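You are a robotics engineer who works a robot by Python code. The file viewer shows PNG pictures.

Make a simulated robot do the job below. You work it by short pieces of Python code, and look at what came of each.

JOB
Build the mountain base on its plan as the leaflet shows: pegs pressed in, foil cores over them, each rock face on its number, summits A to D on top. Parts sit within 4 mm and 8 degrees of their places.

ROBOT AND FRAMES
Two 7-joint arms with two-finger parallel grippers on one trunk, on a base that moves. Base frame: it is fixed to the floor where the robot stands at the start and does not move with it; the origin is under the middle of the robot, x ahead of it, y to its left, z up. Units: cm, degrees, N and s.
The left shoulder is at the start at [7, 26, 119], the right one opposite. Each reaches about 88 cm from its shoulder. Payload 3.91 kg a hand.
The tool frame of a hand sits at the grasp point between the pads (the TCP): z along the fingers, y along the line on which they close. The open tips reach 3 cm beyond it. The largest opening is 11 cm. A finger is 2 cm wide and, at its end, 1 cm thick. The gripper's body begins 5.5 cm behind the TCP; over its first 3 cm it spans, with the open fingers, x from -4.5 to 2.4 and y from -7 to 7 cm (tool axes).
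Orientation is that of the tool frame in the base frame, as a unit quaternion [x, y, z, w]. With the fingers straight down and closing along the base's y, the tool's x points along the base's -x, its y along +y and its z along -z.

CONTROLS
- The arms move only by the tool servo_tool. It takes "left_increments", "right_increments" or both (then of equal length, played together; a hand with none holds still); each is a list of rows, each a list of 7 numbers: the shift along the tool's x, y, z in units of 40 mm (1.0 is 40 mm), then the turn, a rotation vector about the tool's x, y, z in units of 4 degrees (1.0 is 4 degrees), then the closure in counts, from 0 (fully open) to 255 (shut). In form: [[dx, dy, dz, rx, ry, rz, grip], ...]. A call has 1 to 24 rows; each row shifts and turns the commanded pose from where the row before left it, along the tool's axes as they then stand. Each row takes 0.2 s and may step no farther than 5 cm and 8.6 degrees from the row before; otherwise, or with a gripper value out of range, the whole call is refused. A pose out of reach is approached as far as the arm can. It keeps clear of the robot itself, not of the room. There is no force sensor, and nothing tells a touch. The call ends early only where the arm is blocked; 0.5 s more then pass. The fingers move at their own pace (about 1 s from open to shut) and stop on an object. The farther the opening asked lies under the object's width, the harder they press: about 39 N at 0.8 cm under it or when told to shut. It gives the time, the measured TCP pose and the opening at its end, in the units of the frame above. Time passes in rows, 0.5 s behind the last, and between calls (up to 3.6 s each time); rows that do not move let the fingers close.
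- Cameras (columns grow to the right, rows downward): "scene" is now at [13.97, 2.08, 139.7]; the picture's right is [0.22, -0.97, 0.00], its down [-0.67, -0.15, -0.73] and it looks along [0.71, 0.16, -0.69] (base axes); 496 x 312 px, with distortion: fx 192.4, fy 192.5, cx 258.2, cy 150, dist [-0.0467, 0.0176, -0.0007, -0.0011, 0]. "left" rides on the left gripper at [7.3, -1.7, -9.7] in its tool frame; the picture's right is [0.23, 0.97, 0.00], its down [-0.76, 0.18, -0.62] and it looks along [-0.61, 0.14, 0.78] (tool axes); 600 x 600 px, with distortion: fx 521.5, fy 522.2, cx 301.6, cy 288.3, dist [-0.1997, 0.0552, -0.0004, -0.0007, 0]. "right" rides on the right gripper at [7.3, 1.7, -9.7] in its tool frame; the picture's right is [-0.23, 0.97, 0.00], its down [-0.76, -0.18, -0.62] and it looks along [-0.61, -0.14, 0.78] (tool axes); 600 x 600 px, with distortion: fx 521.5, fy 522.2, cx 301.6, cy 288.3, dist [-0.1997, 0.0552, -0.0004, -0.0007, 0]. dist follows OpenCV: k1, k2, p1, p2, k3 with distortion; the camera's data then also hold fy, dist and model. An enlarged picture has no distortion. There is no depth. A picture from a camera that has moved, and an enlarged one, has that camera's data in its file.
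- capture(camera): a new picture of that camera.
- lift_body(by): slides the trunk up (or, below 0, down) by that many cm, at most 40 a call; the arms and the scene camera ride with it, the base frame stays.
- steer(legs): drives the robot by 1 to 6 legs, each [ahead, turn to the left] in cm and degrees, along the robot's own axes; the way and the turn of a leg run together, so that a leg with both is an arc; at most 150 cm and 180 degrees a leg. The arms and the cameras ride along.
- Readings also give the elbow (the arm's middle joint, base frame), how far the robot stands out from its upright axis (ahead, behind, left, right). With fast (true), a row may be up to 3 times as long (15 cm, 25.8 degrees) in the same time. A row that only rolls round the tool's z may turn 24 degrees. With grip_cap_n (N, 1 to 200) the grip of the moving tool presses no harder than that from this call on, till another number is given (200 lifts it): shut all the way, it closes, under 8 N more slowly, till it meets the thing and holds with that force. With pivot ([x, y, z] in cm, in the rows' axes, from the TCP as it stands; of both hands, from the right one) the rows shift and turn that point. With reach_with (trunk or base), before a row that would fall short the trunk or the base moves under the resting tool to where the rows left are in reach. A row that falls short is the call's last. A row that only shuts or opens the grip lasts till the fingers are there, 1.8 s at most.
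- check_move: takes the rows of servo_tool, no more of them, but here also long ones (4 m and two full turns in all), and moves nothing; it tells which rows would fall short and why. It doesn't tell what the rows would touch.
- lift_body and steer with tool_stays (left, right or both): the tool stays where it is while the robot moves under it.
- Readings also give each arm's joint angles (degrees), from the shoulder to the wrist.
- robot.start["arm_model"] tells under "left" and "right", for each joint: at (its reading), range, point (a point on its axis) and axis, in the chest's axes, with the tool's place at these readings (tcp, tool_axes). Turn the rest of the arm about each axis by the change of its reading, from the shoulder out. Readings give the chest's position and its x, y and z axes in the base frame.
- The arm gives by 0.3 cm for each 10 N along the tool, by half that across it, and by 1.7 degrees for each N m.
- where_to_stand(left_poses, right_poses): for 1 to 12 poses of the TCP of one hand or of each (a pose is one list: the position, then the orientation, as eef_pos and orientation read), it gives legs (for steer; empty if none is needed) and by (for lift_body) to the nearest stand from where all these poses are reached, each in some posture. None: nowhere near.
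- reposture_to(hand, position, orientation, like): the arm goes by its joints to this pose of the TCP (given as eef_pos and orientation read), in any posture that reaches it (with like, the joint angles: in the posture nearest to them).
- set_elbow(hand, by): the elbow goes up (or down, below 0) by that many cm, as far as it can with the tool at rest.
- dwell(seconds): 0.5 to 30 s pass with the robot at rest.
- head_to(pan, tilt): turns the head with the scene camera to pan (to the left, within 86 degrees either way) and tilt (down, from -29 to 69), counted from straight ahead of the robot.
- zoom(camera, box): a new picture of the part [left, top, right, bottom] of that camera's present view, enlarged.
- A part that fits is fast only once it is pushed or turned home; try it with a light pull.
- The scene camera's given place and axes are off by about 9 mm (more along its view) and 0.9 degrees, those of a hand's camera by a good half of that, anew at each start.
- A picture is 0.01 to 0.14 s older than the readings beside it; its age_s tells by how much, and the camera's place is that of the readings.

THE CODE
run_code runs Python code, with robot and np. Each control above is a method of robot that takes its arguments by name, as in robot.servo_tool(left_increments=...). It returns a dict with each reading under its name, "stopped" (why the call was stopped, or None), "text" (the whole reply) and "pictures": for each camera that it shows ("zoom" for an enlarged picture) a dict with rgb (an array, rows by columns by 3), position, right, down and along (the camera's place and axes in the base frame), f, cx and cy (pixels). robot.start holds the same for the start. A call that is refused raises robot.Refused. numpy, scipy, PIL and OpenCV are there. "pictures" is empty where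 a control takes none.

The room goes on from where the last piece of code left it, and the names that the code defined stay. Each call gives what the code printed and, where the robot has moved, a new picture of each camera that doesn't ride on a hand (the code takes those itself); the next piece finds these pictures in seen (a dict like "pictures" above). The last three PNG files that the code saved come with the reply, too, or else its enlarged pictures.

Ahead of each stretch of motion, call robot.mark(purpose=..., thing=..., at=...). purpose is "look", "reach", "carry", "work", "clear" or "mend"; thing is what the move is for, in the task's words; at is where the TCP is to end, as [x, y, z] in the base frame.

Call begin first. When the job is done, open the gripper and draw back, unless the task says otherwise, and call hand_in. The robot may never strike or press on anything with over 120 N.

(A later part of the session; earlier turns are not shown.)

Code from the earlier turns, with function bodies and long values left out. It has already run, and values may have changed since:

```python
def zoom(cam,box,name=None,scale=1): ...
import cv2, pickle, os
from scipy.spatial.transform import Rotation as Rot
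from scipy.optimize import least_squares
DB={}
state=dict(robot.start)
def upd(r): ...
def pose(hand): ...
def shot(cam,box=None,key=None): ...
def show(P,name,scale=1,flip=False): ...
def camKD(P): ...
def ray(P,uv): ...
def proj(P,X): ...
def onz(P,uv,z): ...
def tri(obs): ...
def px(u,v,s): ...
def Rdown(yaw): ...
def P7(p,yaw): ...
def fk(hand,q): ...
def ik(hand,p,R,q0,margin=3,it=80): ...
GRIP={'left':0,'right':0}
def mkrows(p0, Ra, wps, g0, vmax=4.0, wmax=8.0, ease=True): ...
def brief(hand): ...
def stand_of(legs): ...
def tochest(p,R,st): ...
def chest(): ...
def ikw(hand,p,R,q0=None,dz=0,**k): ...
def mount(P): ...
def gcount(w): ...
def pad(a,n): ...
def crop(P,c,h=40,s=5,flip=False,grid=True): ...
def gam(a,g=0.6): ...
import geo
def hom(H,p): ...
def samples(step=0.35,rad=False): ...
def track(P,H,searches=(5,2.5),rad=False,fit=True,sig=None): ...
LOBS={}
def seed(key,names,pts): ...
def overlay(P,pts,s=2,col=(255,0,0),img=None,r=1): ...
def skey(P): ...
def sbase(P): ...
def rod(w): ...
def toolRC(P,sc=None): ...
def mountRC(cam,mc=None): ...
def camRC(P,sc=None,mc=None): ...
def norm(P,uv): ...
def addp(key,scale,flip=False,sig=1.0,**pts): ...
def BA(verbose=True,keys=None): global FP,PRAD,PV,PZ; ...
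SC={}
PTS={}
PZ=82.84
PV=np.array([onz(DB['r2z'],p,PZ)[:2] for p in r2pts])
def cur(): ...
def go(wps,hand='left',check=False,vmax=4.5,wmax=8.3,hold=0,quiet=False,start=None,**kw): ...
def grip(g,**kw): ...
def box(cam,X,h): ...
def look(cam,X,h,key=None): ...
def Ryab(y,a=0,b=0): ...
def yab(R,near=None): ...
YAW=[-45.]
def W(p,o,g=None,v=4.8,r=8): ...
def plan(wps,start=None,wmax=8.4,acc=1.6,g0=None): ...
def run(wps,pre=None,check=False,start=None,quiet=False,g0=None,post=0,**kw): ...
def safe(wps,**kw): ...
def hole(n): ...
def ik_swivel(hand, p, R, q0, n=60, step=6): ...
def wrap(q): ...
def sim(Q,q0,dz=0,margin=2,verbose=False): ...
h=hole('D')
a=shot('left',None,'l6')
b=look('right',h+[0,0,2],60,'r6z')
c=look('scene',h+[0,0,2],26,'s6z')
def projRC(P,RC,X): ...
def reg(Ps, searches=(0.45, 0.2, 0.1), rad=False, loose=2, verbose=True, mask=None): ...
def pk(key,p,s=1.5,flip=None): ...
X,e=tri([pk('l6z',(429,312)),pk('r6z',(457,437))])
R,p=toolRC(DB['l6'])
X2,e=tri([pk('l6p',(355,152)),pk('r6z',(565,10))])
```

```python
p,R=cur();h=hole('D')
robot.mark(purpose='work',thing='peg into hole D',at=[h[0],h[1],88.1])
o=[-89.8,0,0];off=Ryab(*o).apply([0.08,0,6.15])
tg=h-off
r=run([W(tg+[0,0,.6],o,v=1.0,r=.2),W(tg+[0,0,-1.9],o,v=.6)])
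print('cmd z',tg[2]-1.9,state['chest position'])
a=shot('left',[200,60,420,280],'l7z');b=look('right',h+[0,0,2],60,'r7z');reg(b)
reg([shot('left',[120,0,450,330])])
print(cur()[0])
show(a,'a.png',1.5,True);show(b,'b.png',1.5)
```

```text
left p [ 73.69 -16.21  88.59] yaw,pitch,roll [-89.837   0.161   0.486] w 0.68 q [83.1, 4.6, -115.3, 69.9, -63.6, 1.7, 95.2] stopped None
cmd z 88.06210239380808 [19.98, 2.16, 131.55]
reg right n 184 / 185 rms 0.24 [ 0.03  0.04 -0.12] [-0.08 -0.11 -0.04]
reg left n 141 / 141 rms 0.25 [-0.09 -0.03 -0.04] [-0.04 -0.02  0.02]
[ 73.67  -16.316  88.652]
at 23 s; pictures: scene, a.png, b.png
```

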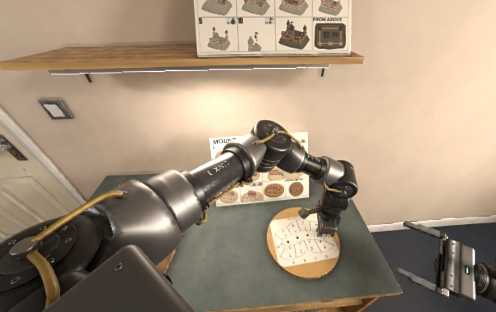

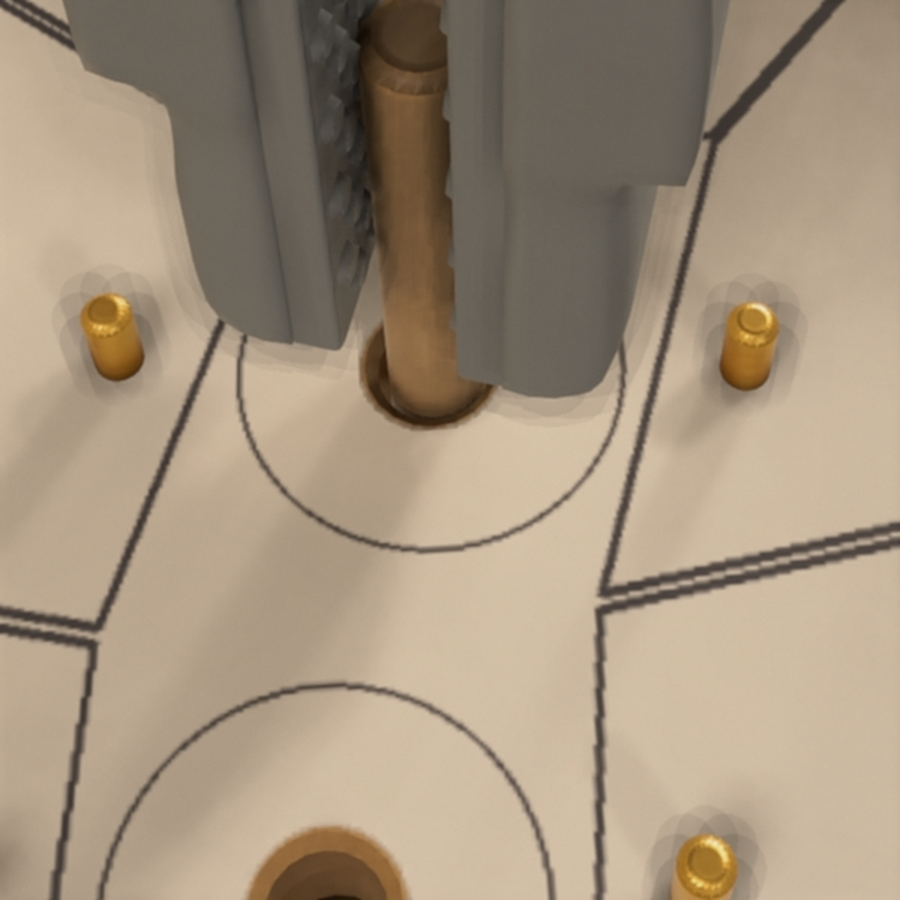

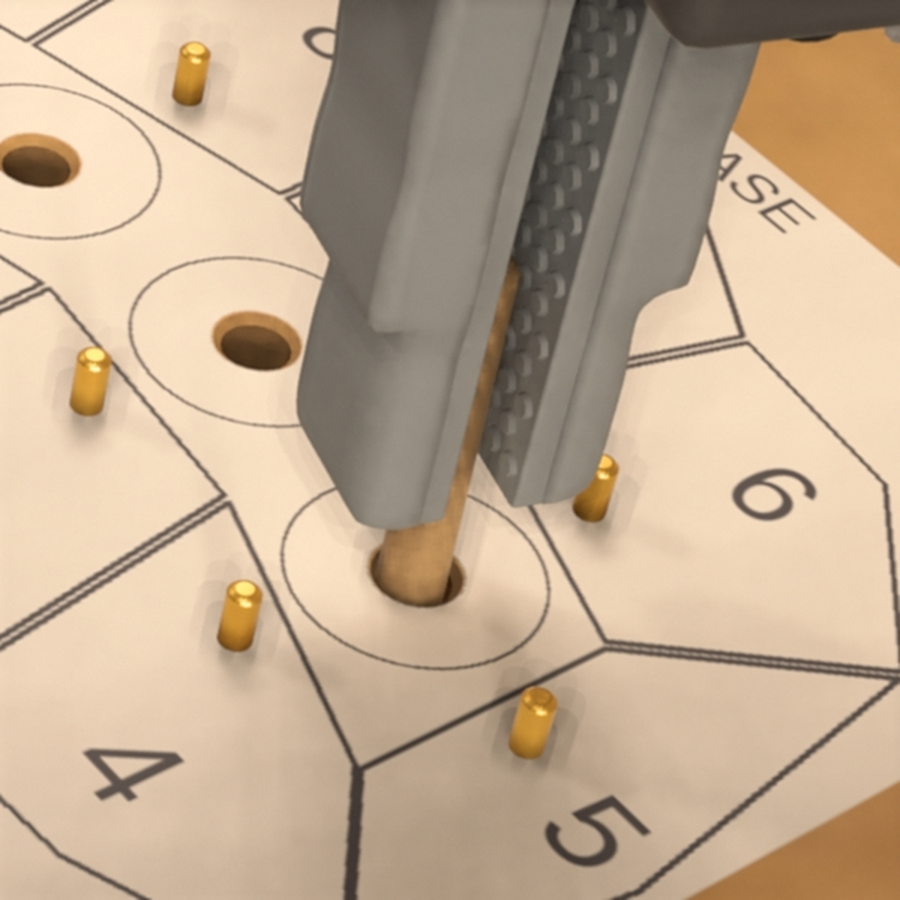

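```python
P,uv=pk('l6z',(447,520));C,d=ray(P,uv);h=hole('D')
for z in np.arange(.8,2.01,.1):
    X=onz(P,uv,PZ-z);print(round(z,1),round(np.linalg.norm(X[:2]-h[:2]),3),end='; ')
print()
print('hole radius',np.linalg.norm(onz(*pk('l6z',(362,512)),PZ-.13)-onz(*pk('l6z',(531,512)),PZ-.13))/2)
P,uv=pk('l6p',(326,809));h=hole('C')
for z in np.arange(.8,2.01,.2):
    X=onz(P,uv,PZ-z);print(round(z,1),(X[:2]-h[:2]).round(3),end='; ')
# peg top in the tool now and before
for k,p in (('l4z',(442,242)),('l7z',(402,38))):
    P,uv=pk(k,p);C,d=ray(P,uv);R,p=toolRC(P);C=R.T@(C-p);d=R.T@d;print(k,C+d*(0.05-C[0])/d[0])
```

```text
0.8 0.263; 0.9 0.305; 1.0 0.348; 1.1 0.39; 1.2 0.432; 1.3 0.474; 1.4 0.516; 1.5 0.559; 1.6 0.601; 1.7 0.643; 1.8 0.685; 1.9 0.728; 2.0 0.77; 
hole radius 0.4242985169091076
0.8 [ 0.018 -0.016]; 1.0 [ 0.038 -0.05 ]; 1.2 [ 0.058 -0.085]; 1.4 [ 0.078 -0.119]; 1.6 [ 0.098 -0.154]; 1.8 [ 0.118 -0.188]; 2.0 [ 0.138 -0.223]; l4z [ 0.05  -0.005  0.382]
l7z [0.05  0.12  0.488]
at 23 s; pictures: none, as the robot has not moved
```

```python
robot.mark(purpose='clear',thing='peg in hole D (light pull while drawing back)',at=[73.7,-16.3,89.9])
r=upd(robot.servo_tool(left_increments=[[0,0,-.15,0,0,0,255],[0,0,-.1,0,0,0,255],[0,0,-.1,0,0,0,255],[0,0,-.1,0,0,0,255]],grip_cap_n=1.5));brief('left')
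h=hole('D')
a=shot('left',[200,60,420,280],'l8z');b=look('right',h+[0,0,2],60,'r8z');reg(b)
reg([shot('left',[120,0,450,330])])
print(cur()[0])
show(a,'a.png',1.5,True);show(b,'b.png',1.5)
```

```text
left p [ 73.57 -16.18  89.61] yaw,pitch,roll [-90.      0.081  -0.081] w 0.77 q [84.1, 5.5, -114.3, 71.7, -64.6, 2.0, 95.8] stopped None
reg right n 198 / 198 rms 0.22 [-0.03 -0.08  0.4 ] [ 0.17 -0.14 -0.04]
reg left n 159 / 159 rms 0.24 [-0.03  0.    0.43] [ 0.13 -0.01 -0.03]
[ 73.744 -16.168  89.645]
at 24 s; pictures: scene, a.png, b.png
```

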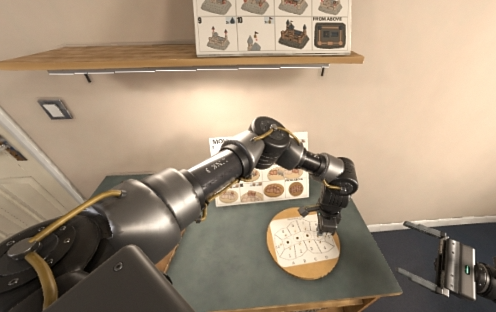

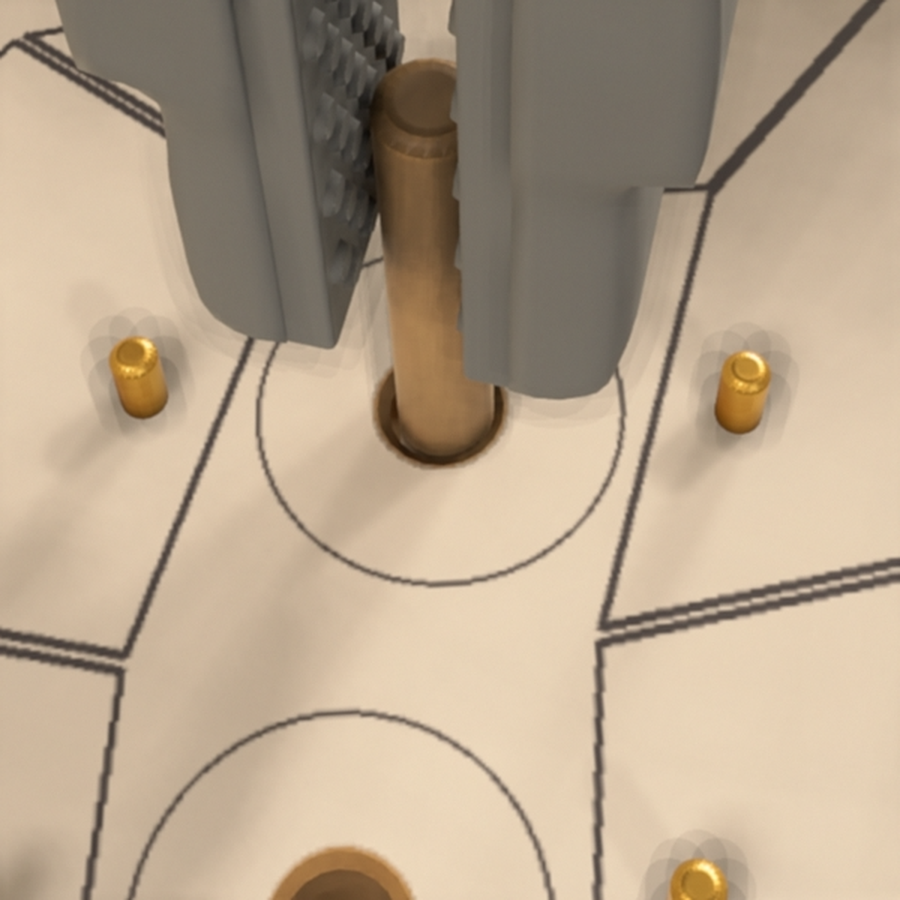

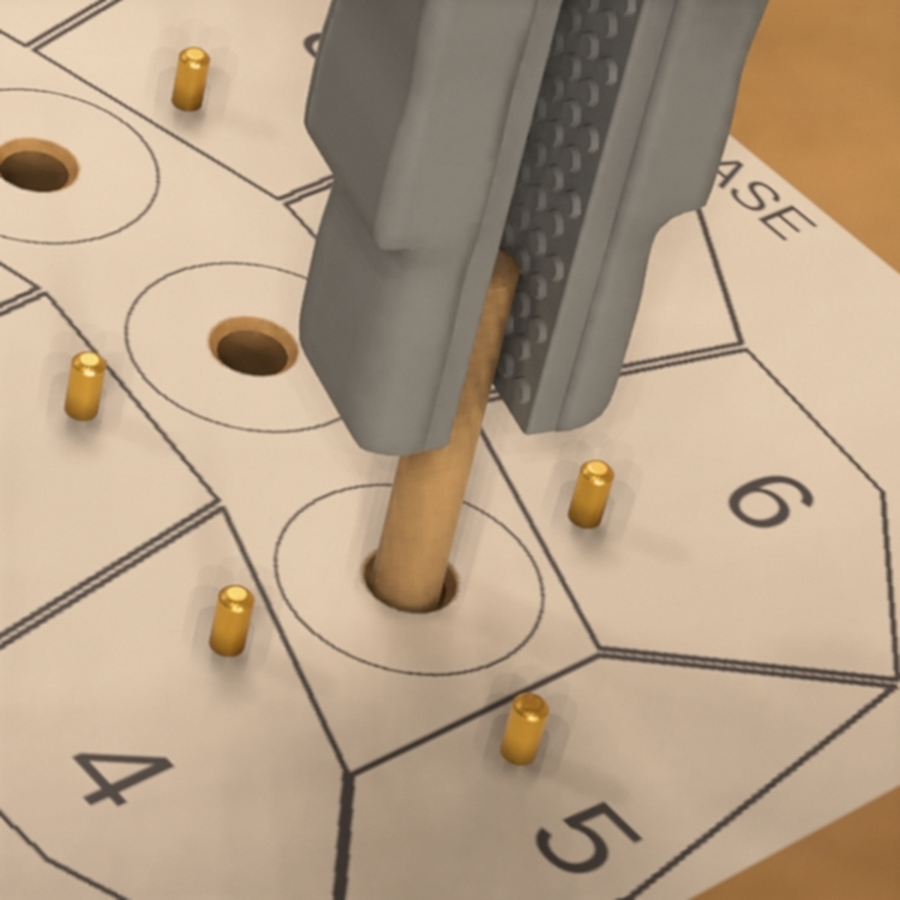

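```python
PIN=np.array([PTS['P%d'%i] for i in range(1,11)])
def board_update(Ps):
    global PV,PIN
    c=np.r_[PV.mean(0),PZ];ws=[];ts=[]
    for P in Ps:
        x=reg(P,loose=4)
        if x is None: continue
        p=sbase(P)[1];Rm=rod(x[:3])
        ws.append(-x[2]);ts.append((Rm.T@(c-p-x[3:])+p-c)[:2])
    w=np.mean(ws);t=np.mean(ts,0);print('board moved',np.degrees(ws),np.array(ts))
    M=rod([0,0,w])[:2,:2];PV=(PV-c[:2])@M.T+c[:2]+t;PIN[:,:2]=(PIN[:,:2]-c[:2])@M.T+c[:2]+t
    for P in Ps: SC.pop(skey(P),None)
def planR(): return shot('right',[150,160,390,400])
def planS(): return look('scene',np.r_[PV.mean(0),PZ],26)
board_update([planR(),planS(),shot('left',[120,0,450,330])])
CMD=[None,None];CH=[]
def send(rows,**kw):
    r=upd(robot.servo_tool(left_increments=rows,**kw));GRIP['left']=rows[-1][6]
    p,R=CMD
    for w in rows: p=p+R.apply(np.array(w[:3])*4);R=R*Rot.from_rotvec(np.array(w[3:6])*4,degrees=True)
    CMD[0],CMD[1]=p,R
    if r['stopped']: print('STOPPED',r['stopped'],r['text']);resetcmd()
    return r
def resetcmd():
    CH.clear();CMD[0],CMD[1]=cur();CH.append((CMD[0],CMD[1],CMD[0],CMD[1]))
def sync():
    p,R=cur();print('meas-cmd',(p-CMD[0]).round(2),(R*CMD[1].inv()).as_rotvec(degrees=True).round(2))
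    CH.append((CMD[0],CMD[1],p,R));del CH[:-8];c=CMD[0].copy()
    def f(x):
        Q=Rot.from_rotvec(x[:3]);return np.concatenate([np.r_[(Q.apply(a-c)+c+x[3:]-b)/.1,(Q*A*B.inv()).as_rotvec(degrees=True)/.25] for a,A,b,B in CH])
    x=least_squares(f,np.zeros(6)).x;Q=Rot.from_rotvec(x[:3])
    CH[:]=[(Q.apply(a-c)+c+x[3:],Q*A,b,B) for a,A,b,B in CH];CMD[0],CMD[1]=CH[-1][:2]
def merge(rr):
    while len(rr)>24:
        m=[]
        for i in range(0,len(rr),2):
            if i+1==len(rr): m.append(rr[i]);continue
            a,b=rr[i],rr[i+1];Ra=Rot.from_rotvec(np.array(a[3:6])*4,degrees=True);Rb=Rot.from_rotvec(np.array(b[3:6])*4,degrees=True)
            m.append([float(x) for x in np.array(a[:3])+Ra.apply(b[:3])]+[float(x) for x in (Ra*Rb).as_rotvec(degrees=True)/4]+[b[6]])
        rr=m
    return rr
def run(wps,pre=None,check=True,dry=False,post=0,**kw):
    rows,Q=plan(wps,tuple(CMD),g0=pre)
    if pre is not None: rows=[[0,0,0,0,0,0,int(pre)]]+rows
    rows+=[[0,0,0,0,0,0,rows[-1][6]]]*post
    if check:
        t=robot.check_move(left_increments=merge(rows))['text']
        if dry or not t.startswith('every row is in reach'):
            print(len(rows),'rows:',t)
            if not dry: raise RuntimeError('not run')
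            return t.startswith('every row is in reach')
    nch=int(np.ceil(len(rows)/24));sz=int(np.ceil(len(rows)/nch))
    for i in range(0,len(rows),sz):
        r=send(rows[i:i+sz],**kw)
        if r['stopped']: YAW[0]=Q[min(i+sz,len(Q))-1][3];raise RuntimeError('stopped')
    YAW[0]=Q[-1][3];print(len(rows),'rows',end=' ');brief('left')
    return r
resetcmd();CMD[0]=CMD[0]+[0,0,.1];CH.clear();YAW[0]=-90
pg=np.array([50.10,58.55,88.85]);p=CMD[0]
robot.mark(purpose='reach',thing='peg',at=pg.tolist())
run([W([p[0],p[1],96],-90,r=3),W([73.5,20,96.5],-72,r=20),W([65,46,96.5],-56,r=15),W(pg+[0,0,6.5],-45,r=3),W(pg,-45,v=2.5)],pre=gcount(2.6),grip_cap_n=200)
sync()
def pegview(key):
    p,R=cur();P=look('left',p-[0,0,2],110,key);shot('left',None,key+'f')
    im=overlay(P,proj(P,np.array([p+R.apply([0,0,z]) for z in np.arange(.5,5,.5)])),1.5,(0,255,0),None,2);show(im,'a.png',1,True)
pegview('l9z')
b=look('right',hole('D')+[0,0,2],60,'r9z');reg(b);show(b,'b.png',1.5)
c=look('scene',hole('D')+[0,0,2],26,'s9z');reg(c);show(c,'c.png',2)
```

```text
reg right n 437 / 437 rms 0.14 [-0.04 -0.06  0.4 ] [ 0.18 -0.14 -0.04]
reg scene n 417 / 417 rms 0.13 [-0.06 -0.01  0.34] [-0.01 -0.16 -0.01]
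reg left n 159 / 159 rms 0.24 [-0.03  0.01  0.44] [ 0.13 -0.01 -0.03]
board moved [-0.397 -0.343 -0.443] [[-0.03   0.082]
 [-0.066  0.011]
 [-0.083  0.026]]
22 rows left p [50.37 58.5  89.1 ] yaw,pitch,roll [-45.284   0.15    0.062] w 2.57 q [90.3, 132.5, -125.7, 107.7, -55.9, -10.5, 44.6] stopped None
meas-cmd [ 0.27 -0.06  0.33] [ 0.12  0.1  -0.23]
reg right n 235 / 235 rms 0.22 [-0.05 -0.02  0.06] [-0.05 -0.02 -0.03]
reg scene n 419 / 419 rms 0.15 [-0.02  0.05 -0.04] [0.11 0.1  0.03]
at 29 s; pictures: scene, a.png, b.png, c.png
```

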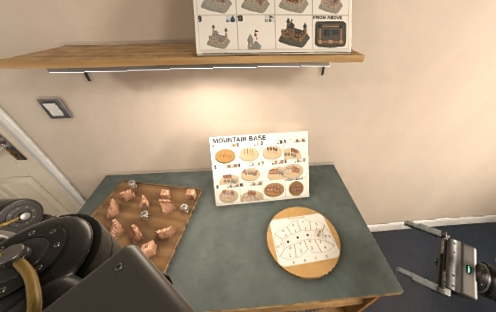

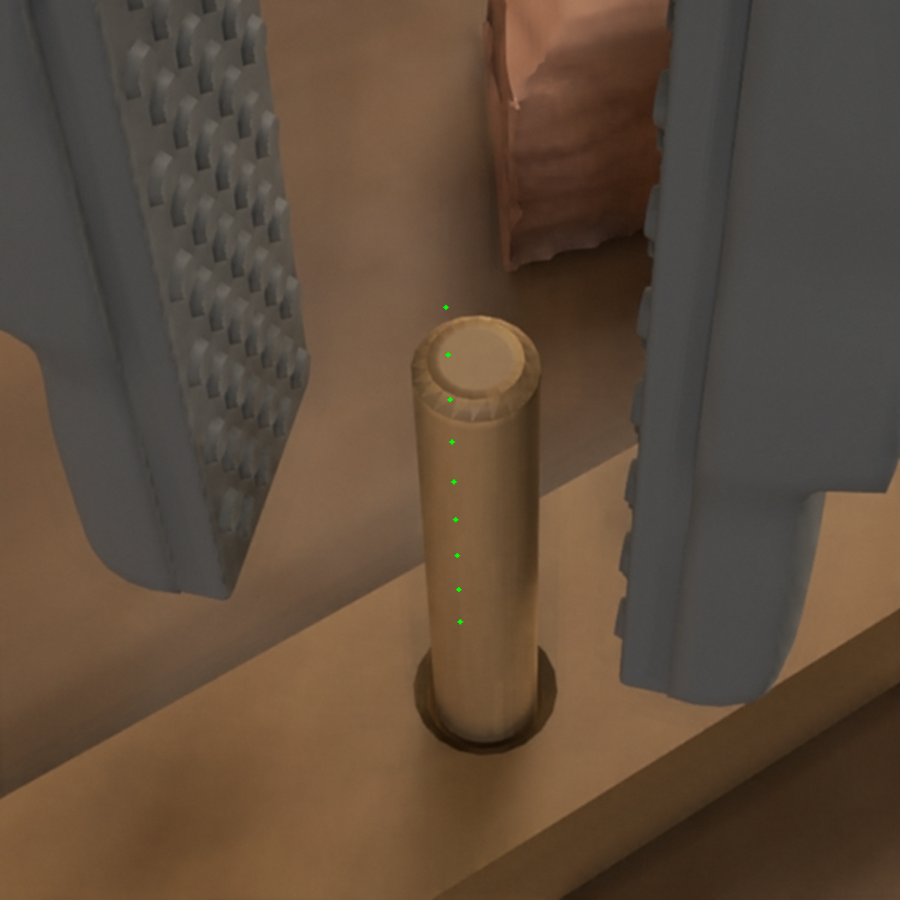

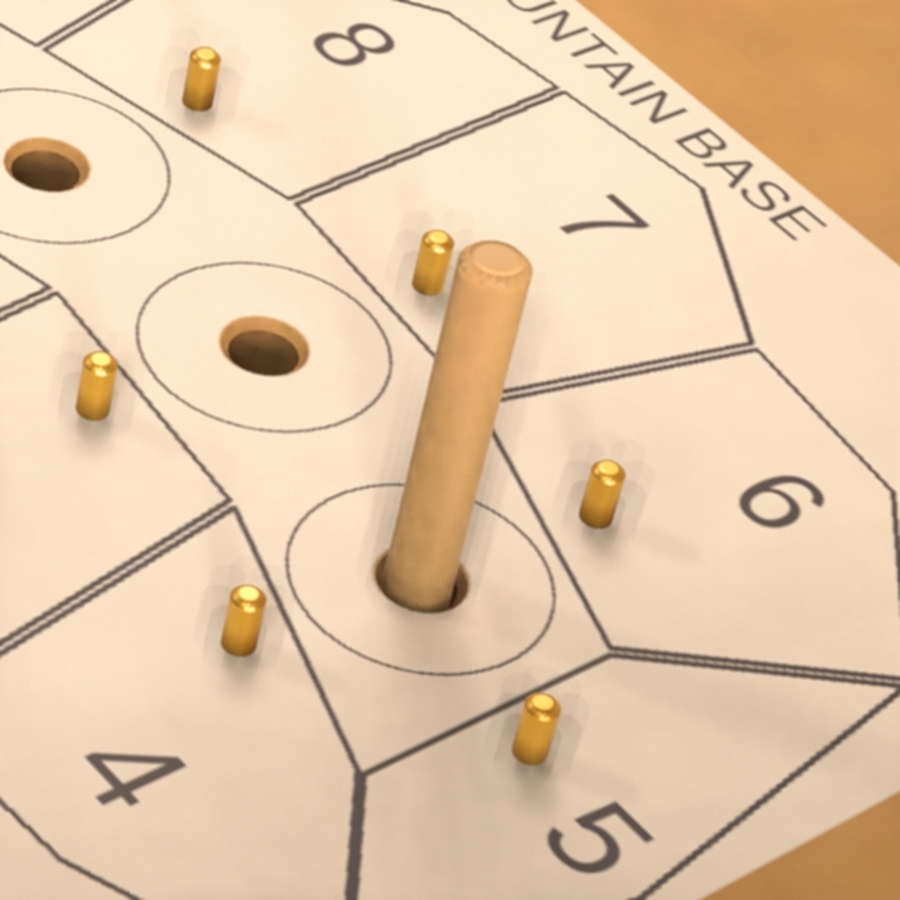

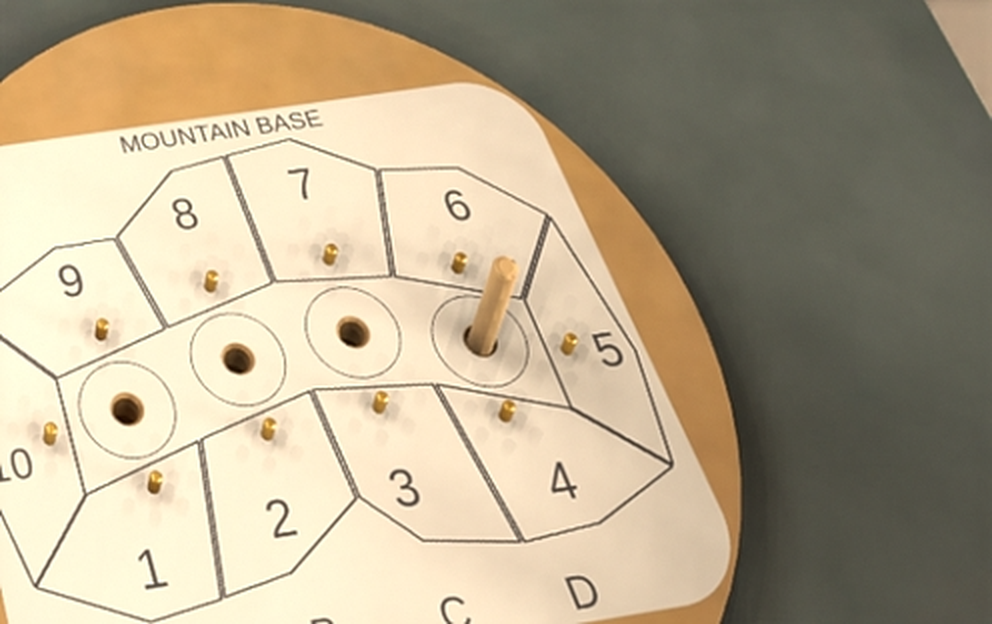

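```python
X,e=tri([pk('r9z',(495,259)),pk('s9z',(505,263),2)]);print('peg D top',X-hole('D'),e)
def peg_go(key,top,hn):
    p,R=cur();X=onz(*pk(key,top),88.42);d=X+[0,0,.42]-p;print('offset',d)
    robot.mark(purpose='reach',thing='peg',at=(p+d).tolist())
    if np.linalg.norm(d)>.08:
        row=[float(x) for x in CMD[1].inv().apply(d)/4]+[0,0,0,GRIP['left']];pre=[row]
    else: pre=[]
    send(pre+[[0,0,0,0,0,0,255]]);brief('left')
    p=CMD[0];h=hole(hn);y0=YAW[0]
    robot.mark(purpose='carry',thing='peg',at=(h+[0,0,7.7]).tolist())
    via=[W([66,47,97],-56,r=15)] if p[1]>55 else [W([67,44,97],-56,r=15)]
    run([W([p[0],p[1],91.5],y0,v=2.5,r=1),W([p[0]+.5,p[1],97],y0,r=3)]+via+[W([73.5,20,97],-72,r=20),W(h+[0,0,12.8],-90,r=3),W(h+[0,0,7.7],-90,v=3)])
    sync();pegplan(hn)
def pegplan(hn):
    h=hole(hn);reg([shot('left',[120,0,450,330]),shot('left')]);a=shot('left',[250,90,370,210],'pl')
    reg(planR());b=look('right',h+[0,0,2],50,'pr')
    R,p=toolRC(a);tip=p+R@[0,0,6.05];print('tool',p,'nominal tip-hole',tip-h)
    ring=np.array([tip+.4*np.array([np.cos(t),np.sin(t),0]) for t in np.arange(0,6.28,.3)]+[tip])
    show(overlay(a,proj(a,ring),1.5,(0,255,0),r=1.5),'a.png',1,True);show(overlay(b,proj(b,ring),1.5,(0,255,0),r=1.5),'b.png')
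peg_go('l9z',(476,359),'C')
```

```text
peg D top [0.031 0.093 4.568] [0.056 0.056]
offset [-0.273 -0.045 -0.34 ]
left p [50.17 58.55 88.84] yaw,pitch,roll [-45.284   0.15    0.062] w 0.69 q [90.6, 132.8, -126.4, 107.7, -55.4, -10.8, 44.2] stopped None
21 rows left p [ 73.59 -12.2   91.35] yaw,pitch,roll [-89.676  -0.162  -0.   ] w 0.69 q [86.5, 12.7, -113.2, 83.5, -65.6, -0.7, 99.5] stopped None
meas-cmd [ 0.29  0.03 -0.09] [-0.24  0.06  0.39]
reg left n 398 / 398 rms 0.34 [-0.05 -0.07  0.05] [-0.1   0.07  0.02]
reg right n 458 / 458 rms 0.14 [ 0.01  0.   -0.09] [-0.01 -0.02 -0.03]
tool [ 73.575 -12.081  91.439] nominal tip-hole [0.194 0.075 1.577]
at 35 s; pictures: scene, a.png, b.png
```

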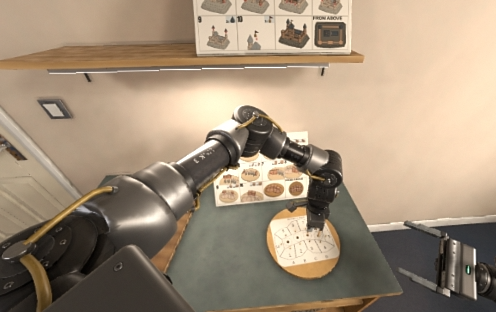

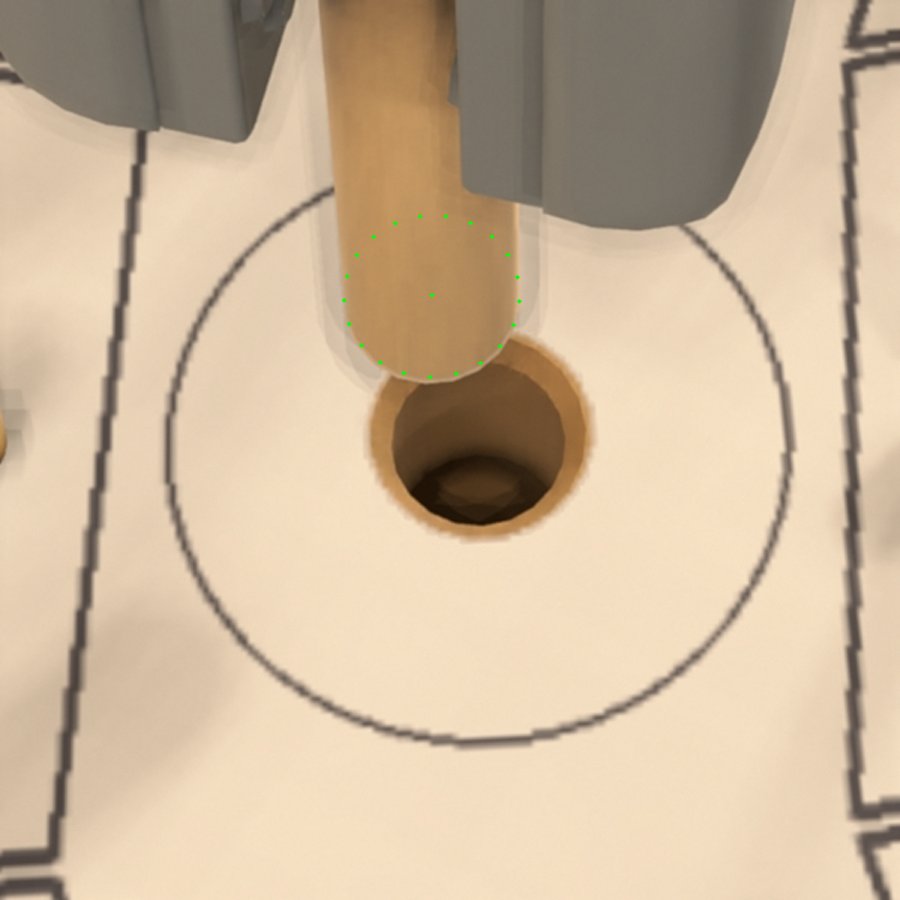

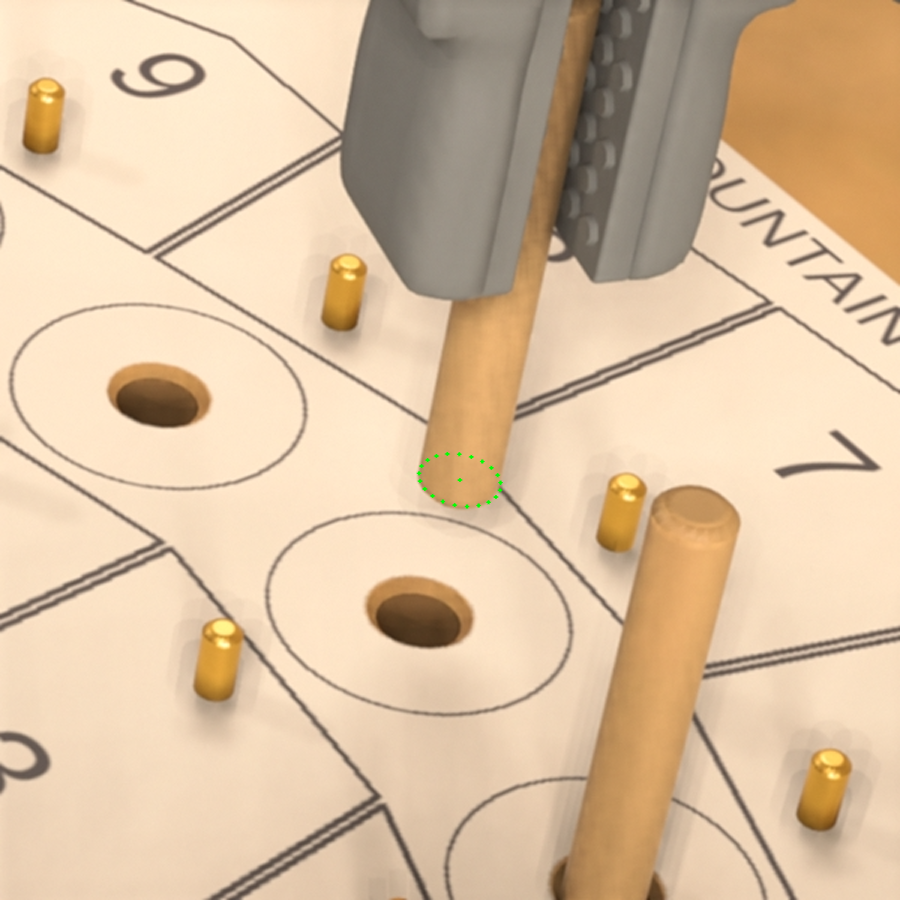

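```python
def rel(d): return CMD[0]+np.array(d)
def peg_press(hn,extra=(0,0)):
    h=hole(hn);p,R=cur();tip=p+R.apply([0,0,6.05]);d=h-tip+[*extra,0];o=yab(CMD[1])
    robot.mark(purpose='work',thing='peg into hole '+hn,at=(p+d-[0,0,1.15]).tolist())
    run([W(rel(d+[0,0,.6]),o,v=1.0,r=.2),W(rel(d+[0,0,-1.8]),o,v=.7)])
    reg([shot('left',[120,0,450,330])]);p,R=cur();dep=PZ-(p[2]-6.05);print('depth',dep,'lag',p[2]-CMD[0][2])
    assert dep>1.03
def release(g,up):
    send([[0,0,-up/4,0,0,0,GRIP['left']],[0,0,0,0,0,0,g]])
def to_peg(pg):
    robot.mark(purpose='clear',thing='peg',at=(CMD[0]+[0,0,8]).tolist())
    release(gcount(2.6),.55);p=CMD[0]
    robot.mark(purpose='reach',thing='peg',at=pg.tolist())
    run([W([p[0],p[1],96.5],-90,r=3),W([73.5,20,96.5],-72,r=20),W([66,45,96.5],-56,r=15),W(pg+[0,0,6.5],-45,r=3),W(pg,-45,v=2.5)]);sync()
peg_press('C')
to_peg(np.array([50.16,53.55,88.85]));pegview('l10z')
b=look('right',hole('C')+[0,0,2],70,'r10z');reg(b)
show(overlay(b,proj(b,np.array([hole(k)+[0,0,4.57] for k in 'CD'])),1.5,(0,255,0),r=2),'b.png')
```

```text
5 rows left p [ 73.28 -12.14  88.58] yaw,pitch,roll [-89.676  -0.163   0.162] w 0.69 q [83.4, 11.4, -114.2, 80.0, -63.8, -2.2, 97.5] stopped None
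reg left n 139 / 139 rms 0.36 [-0.03 -0.07  0.09] [ 0.07 -0.02  0.12]
depth 1.177997901541687 lag 0.6109133661440893
20 rows left p [50.19 53.65 88.85] yaw,pitch,roll [-45.284   0.      0.   ] w 2.58 q [93.7, 133.0, -128.4, 116.4, -58.2, -17.4, 51.5] stopped None
meas-cmd [0.04 0.08 0.02] [-0.08  0.02 -0.35]
reg right n 315 / 315 rms 0.24 [-0.04  0.01  0.02] [-0.05 -0.04 -0.06]
at 42 s; pictures: scene, a.png, b.png
```

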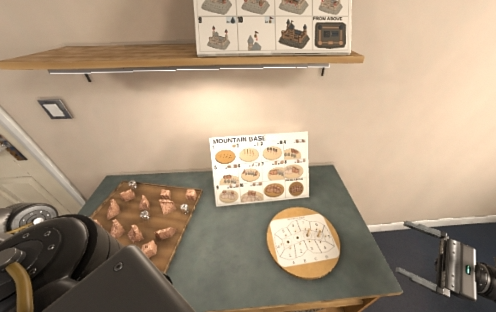

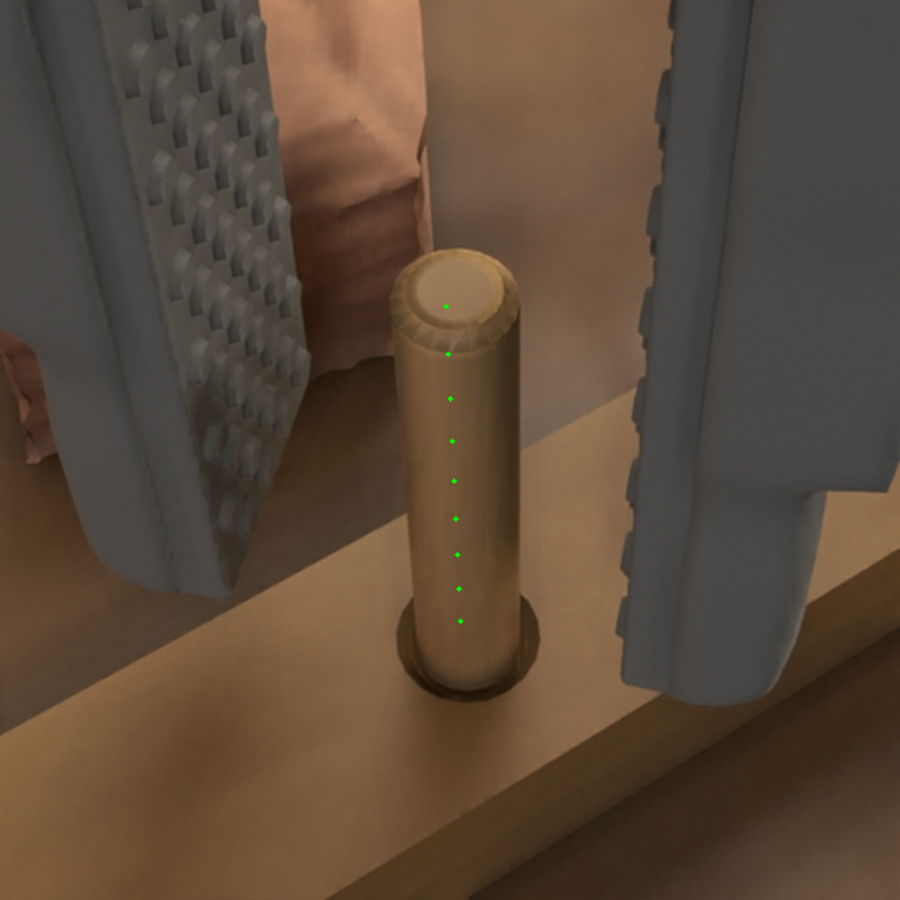

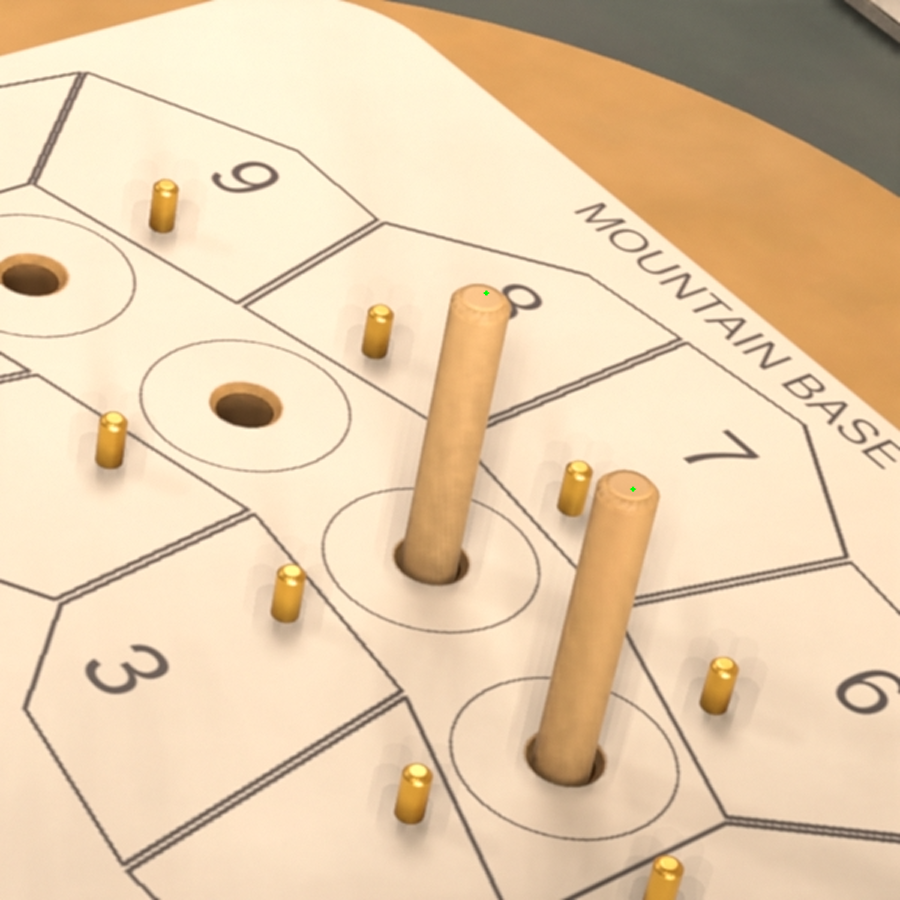

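```python
peg_go('l10z',(456,289),'B')
a=shot('left',[150,150,450,450],'l11t');show(overlay(a,proj(a,np.array([hole(k)+[0,0,4.5] for k in 'CD'])),1.5,(0,255,0),r=2),'c.png',1,True)
```

```text
offset [ 0.043 -0.101 -0.026]
left p [50.26 53.44 88.76] yaw,pitch,roll [-44.922   0.      0.   ] w 0.69 q [93.7, 133.0, -128.4, 116.6, -58.2, -17.5, 52.3] stopped None
19 rows left p [71.77 -8.4  91.48] yaw,pitch,roll [-89.838  -0.082   0.405] w 0.69 q [87.0, 17.5, -114.3, 94.1, -65.0, -5.0, 104.2] stopped None
meas-cmd [-0.2  -0.    0.04] [-0.1  -0.34  0.22]
reg left n 393 / 393 rms 0.44 [-0.08 -0.1   0.02] [-0.02  0.04  0.01]
reg right n 458 / 458 rms 0.17 [ 0.01 -0.04 -0.14] [-0.03 -0.02 -0.06]
tool [71.737 -8.407 91.564] nominal tip-hole [-0.173  0.023  1.702]
at 47 s; pictures: scene, a.png, b.png, c.png
```

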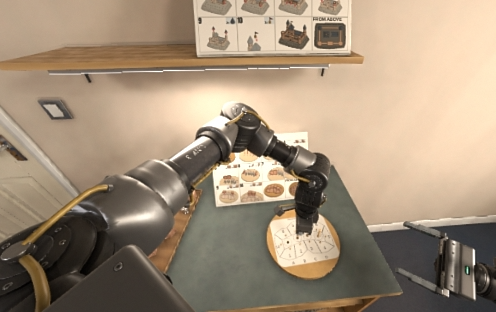

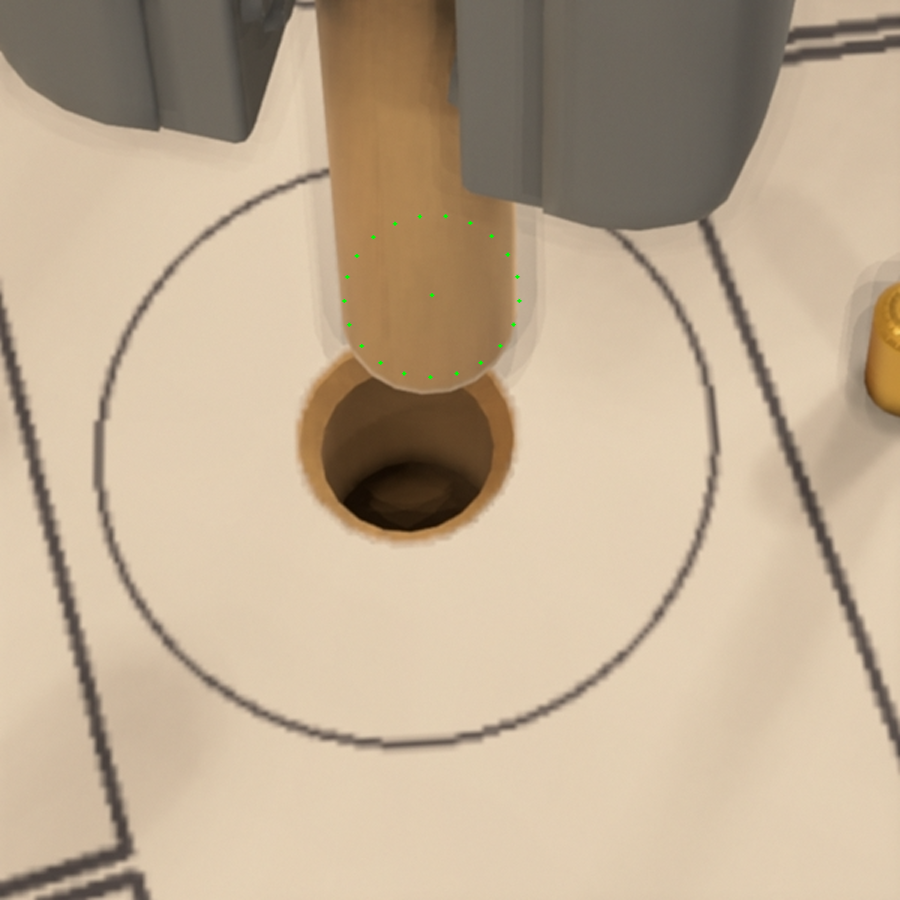

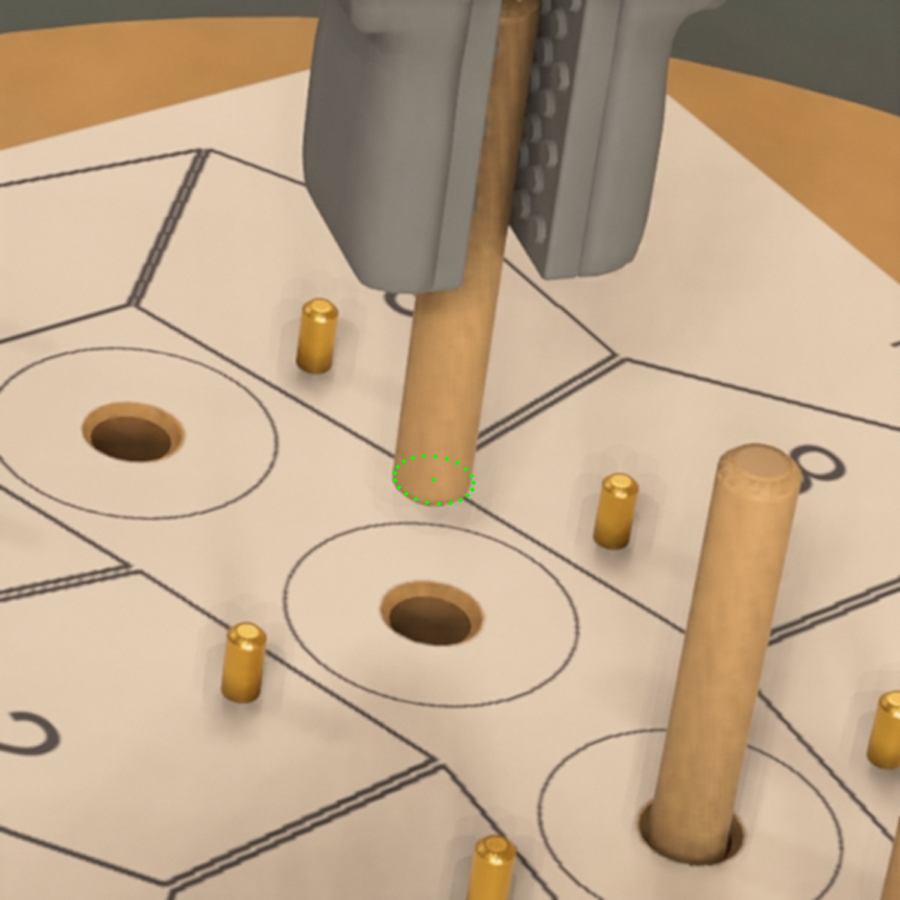

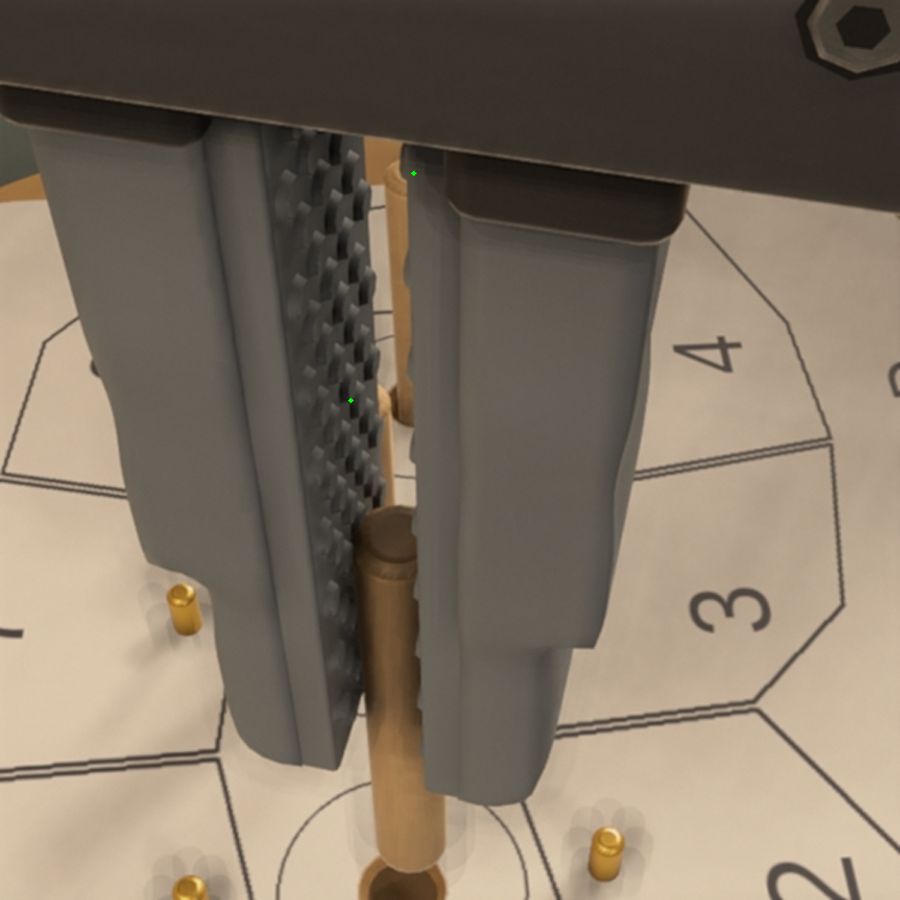

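```python
peg_press('B',(-.01,-.05))
to_peg(np.array([50.22,48.56,88.85]));pegview('l12z')
b=look('right',hole('C')+[0,0,2],70,'r12z');reg(b)
show(overlay(b,proj(b,np.array([hole(k)+[0,0,4.5] for k in 'BCD'])),1.5,(0,255,0),r=2),'b.png')
```

```text
5 rows left p [71.95 -8.51 88.64] yaw,pitch,roll [-90.324  -0.08    0.405] w 0.69 q [83.8, 16.7, -115.2, 90.0, -62.9, -6.4, 100.8] stopped None
reg left n 140 / 140 rms 0.55 [-0.06  0.03  0.01] [-0.03  0.05  0.03]
depth 1.1614878062152343 lag 0.6657324547039707
19 rows left p [50.2  48.68 88.82] yaw,pitch,roll [-45.028   0.044   0.106] w 2.58 q [92.9, 128.9, -133.0, 124.6, -55.5, -23.5, 61.6] stopped None
meas-cmd [-0.07  0.09 -0.09] [ 0.06 -0.04 -0.08]
reg right n 303 / 303 rms 0.25 [-0.01  0.03 -0.01] [-0.04 -0.11  0.  ]
at 54 s; pictures: scene, a.png, b.png
```

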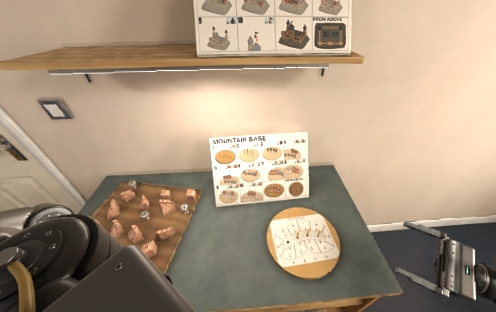

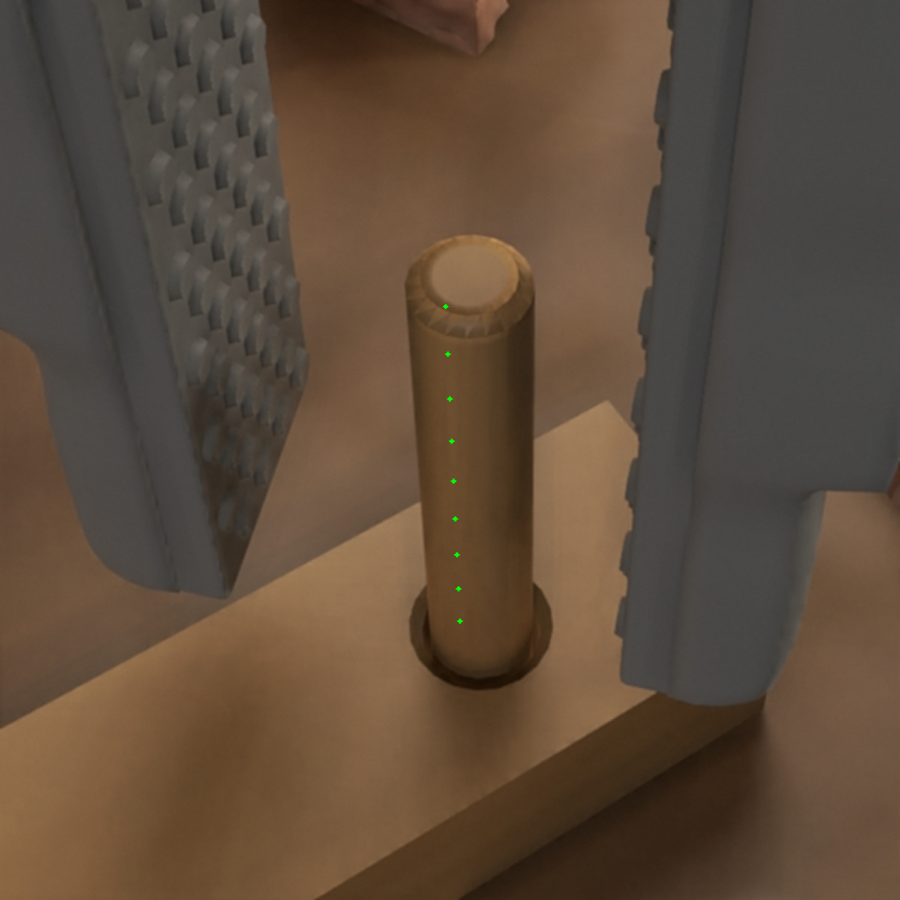

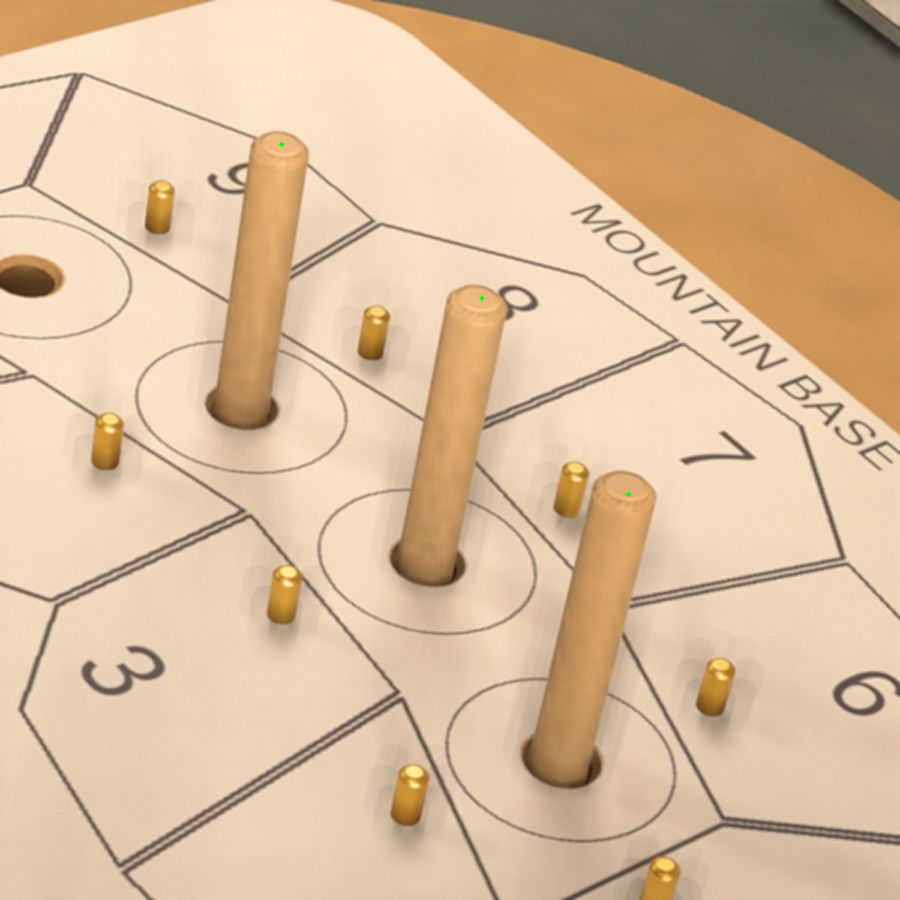

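```python
peg_go('l12z',(473,275),'A')
reg(planS());c=look('scene',hole('C')+[0,0,2],26,'s13z')
show(overlay(c,proj(c,np.array([hole(k)+[0,0,4.5] for k in 'BCD'])),2.5,(0,255,0),r=1.5),'c.png')
```

```text
offset [ 0.008 -0.206  0.08 ]
left p [50.11 48.49 88.85] yaw,pitch,roll [-45.028   0.194   0.168] w 0.66 q [92.8, 128.9, -133.0, 125.2, -55.6, -23.8, 62.2] stopped None
18 rows left p [69.72 -4.97 91.3 ] yaw,pitch,roll [-89.838  -0.162  -0.   ] w 0.65 q [83.9, 22.7, -111.2, 102.0, -67.8, -10.5, 106.1] stopped None
meas-cmd [-0.09 -0.05 -0.15] [-0.2  -0.01  0.12]
reg left n 416 / 416 rms 0.39 [-0.12 -0.12 -0.02] [0.03 0.06 0.11]
reg right n 450 / 451 rms 0.15 [-0.    0.02 -0.02] [-0.04 -0.11 -0.01]
tool [69.754 -4.924 91.475] nominal tip-hole [-0.047 -0.029  1.613]
reg scene n 352 / 352 rms 0.14 [ 0.01 -0.   -0.02] [0.02 0.04 0.01]
at 59 s; pictures: scene, a.png, b.png, c.png
```

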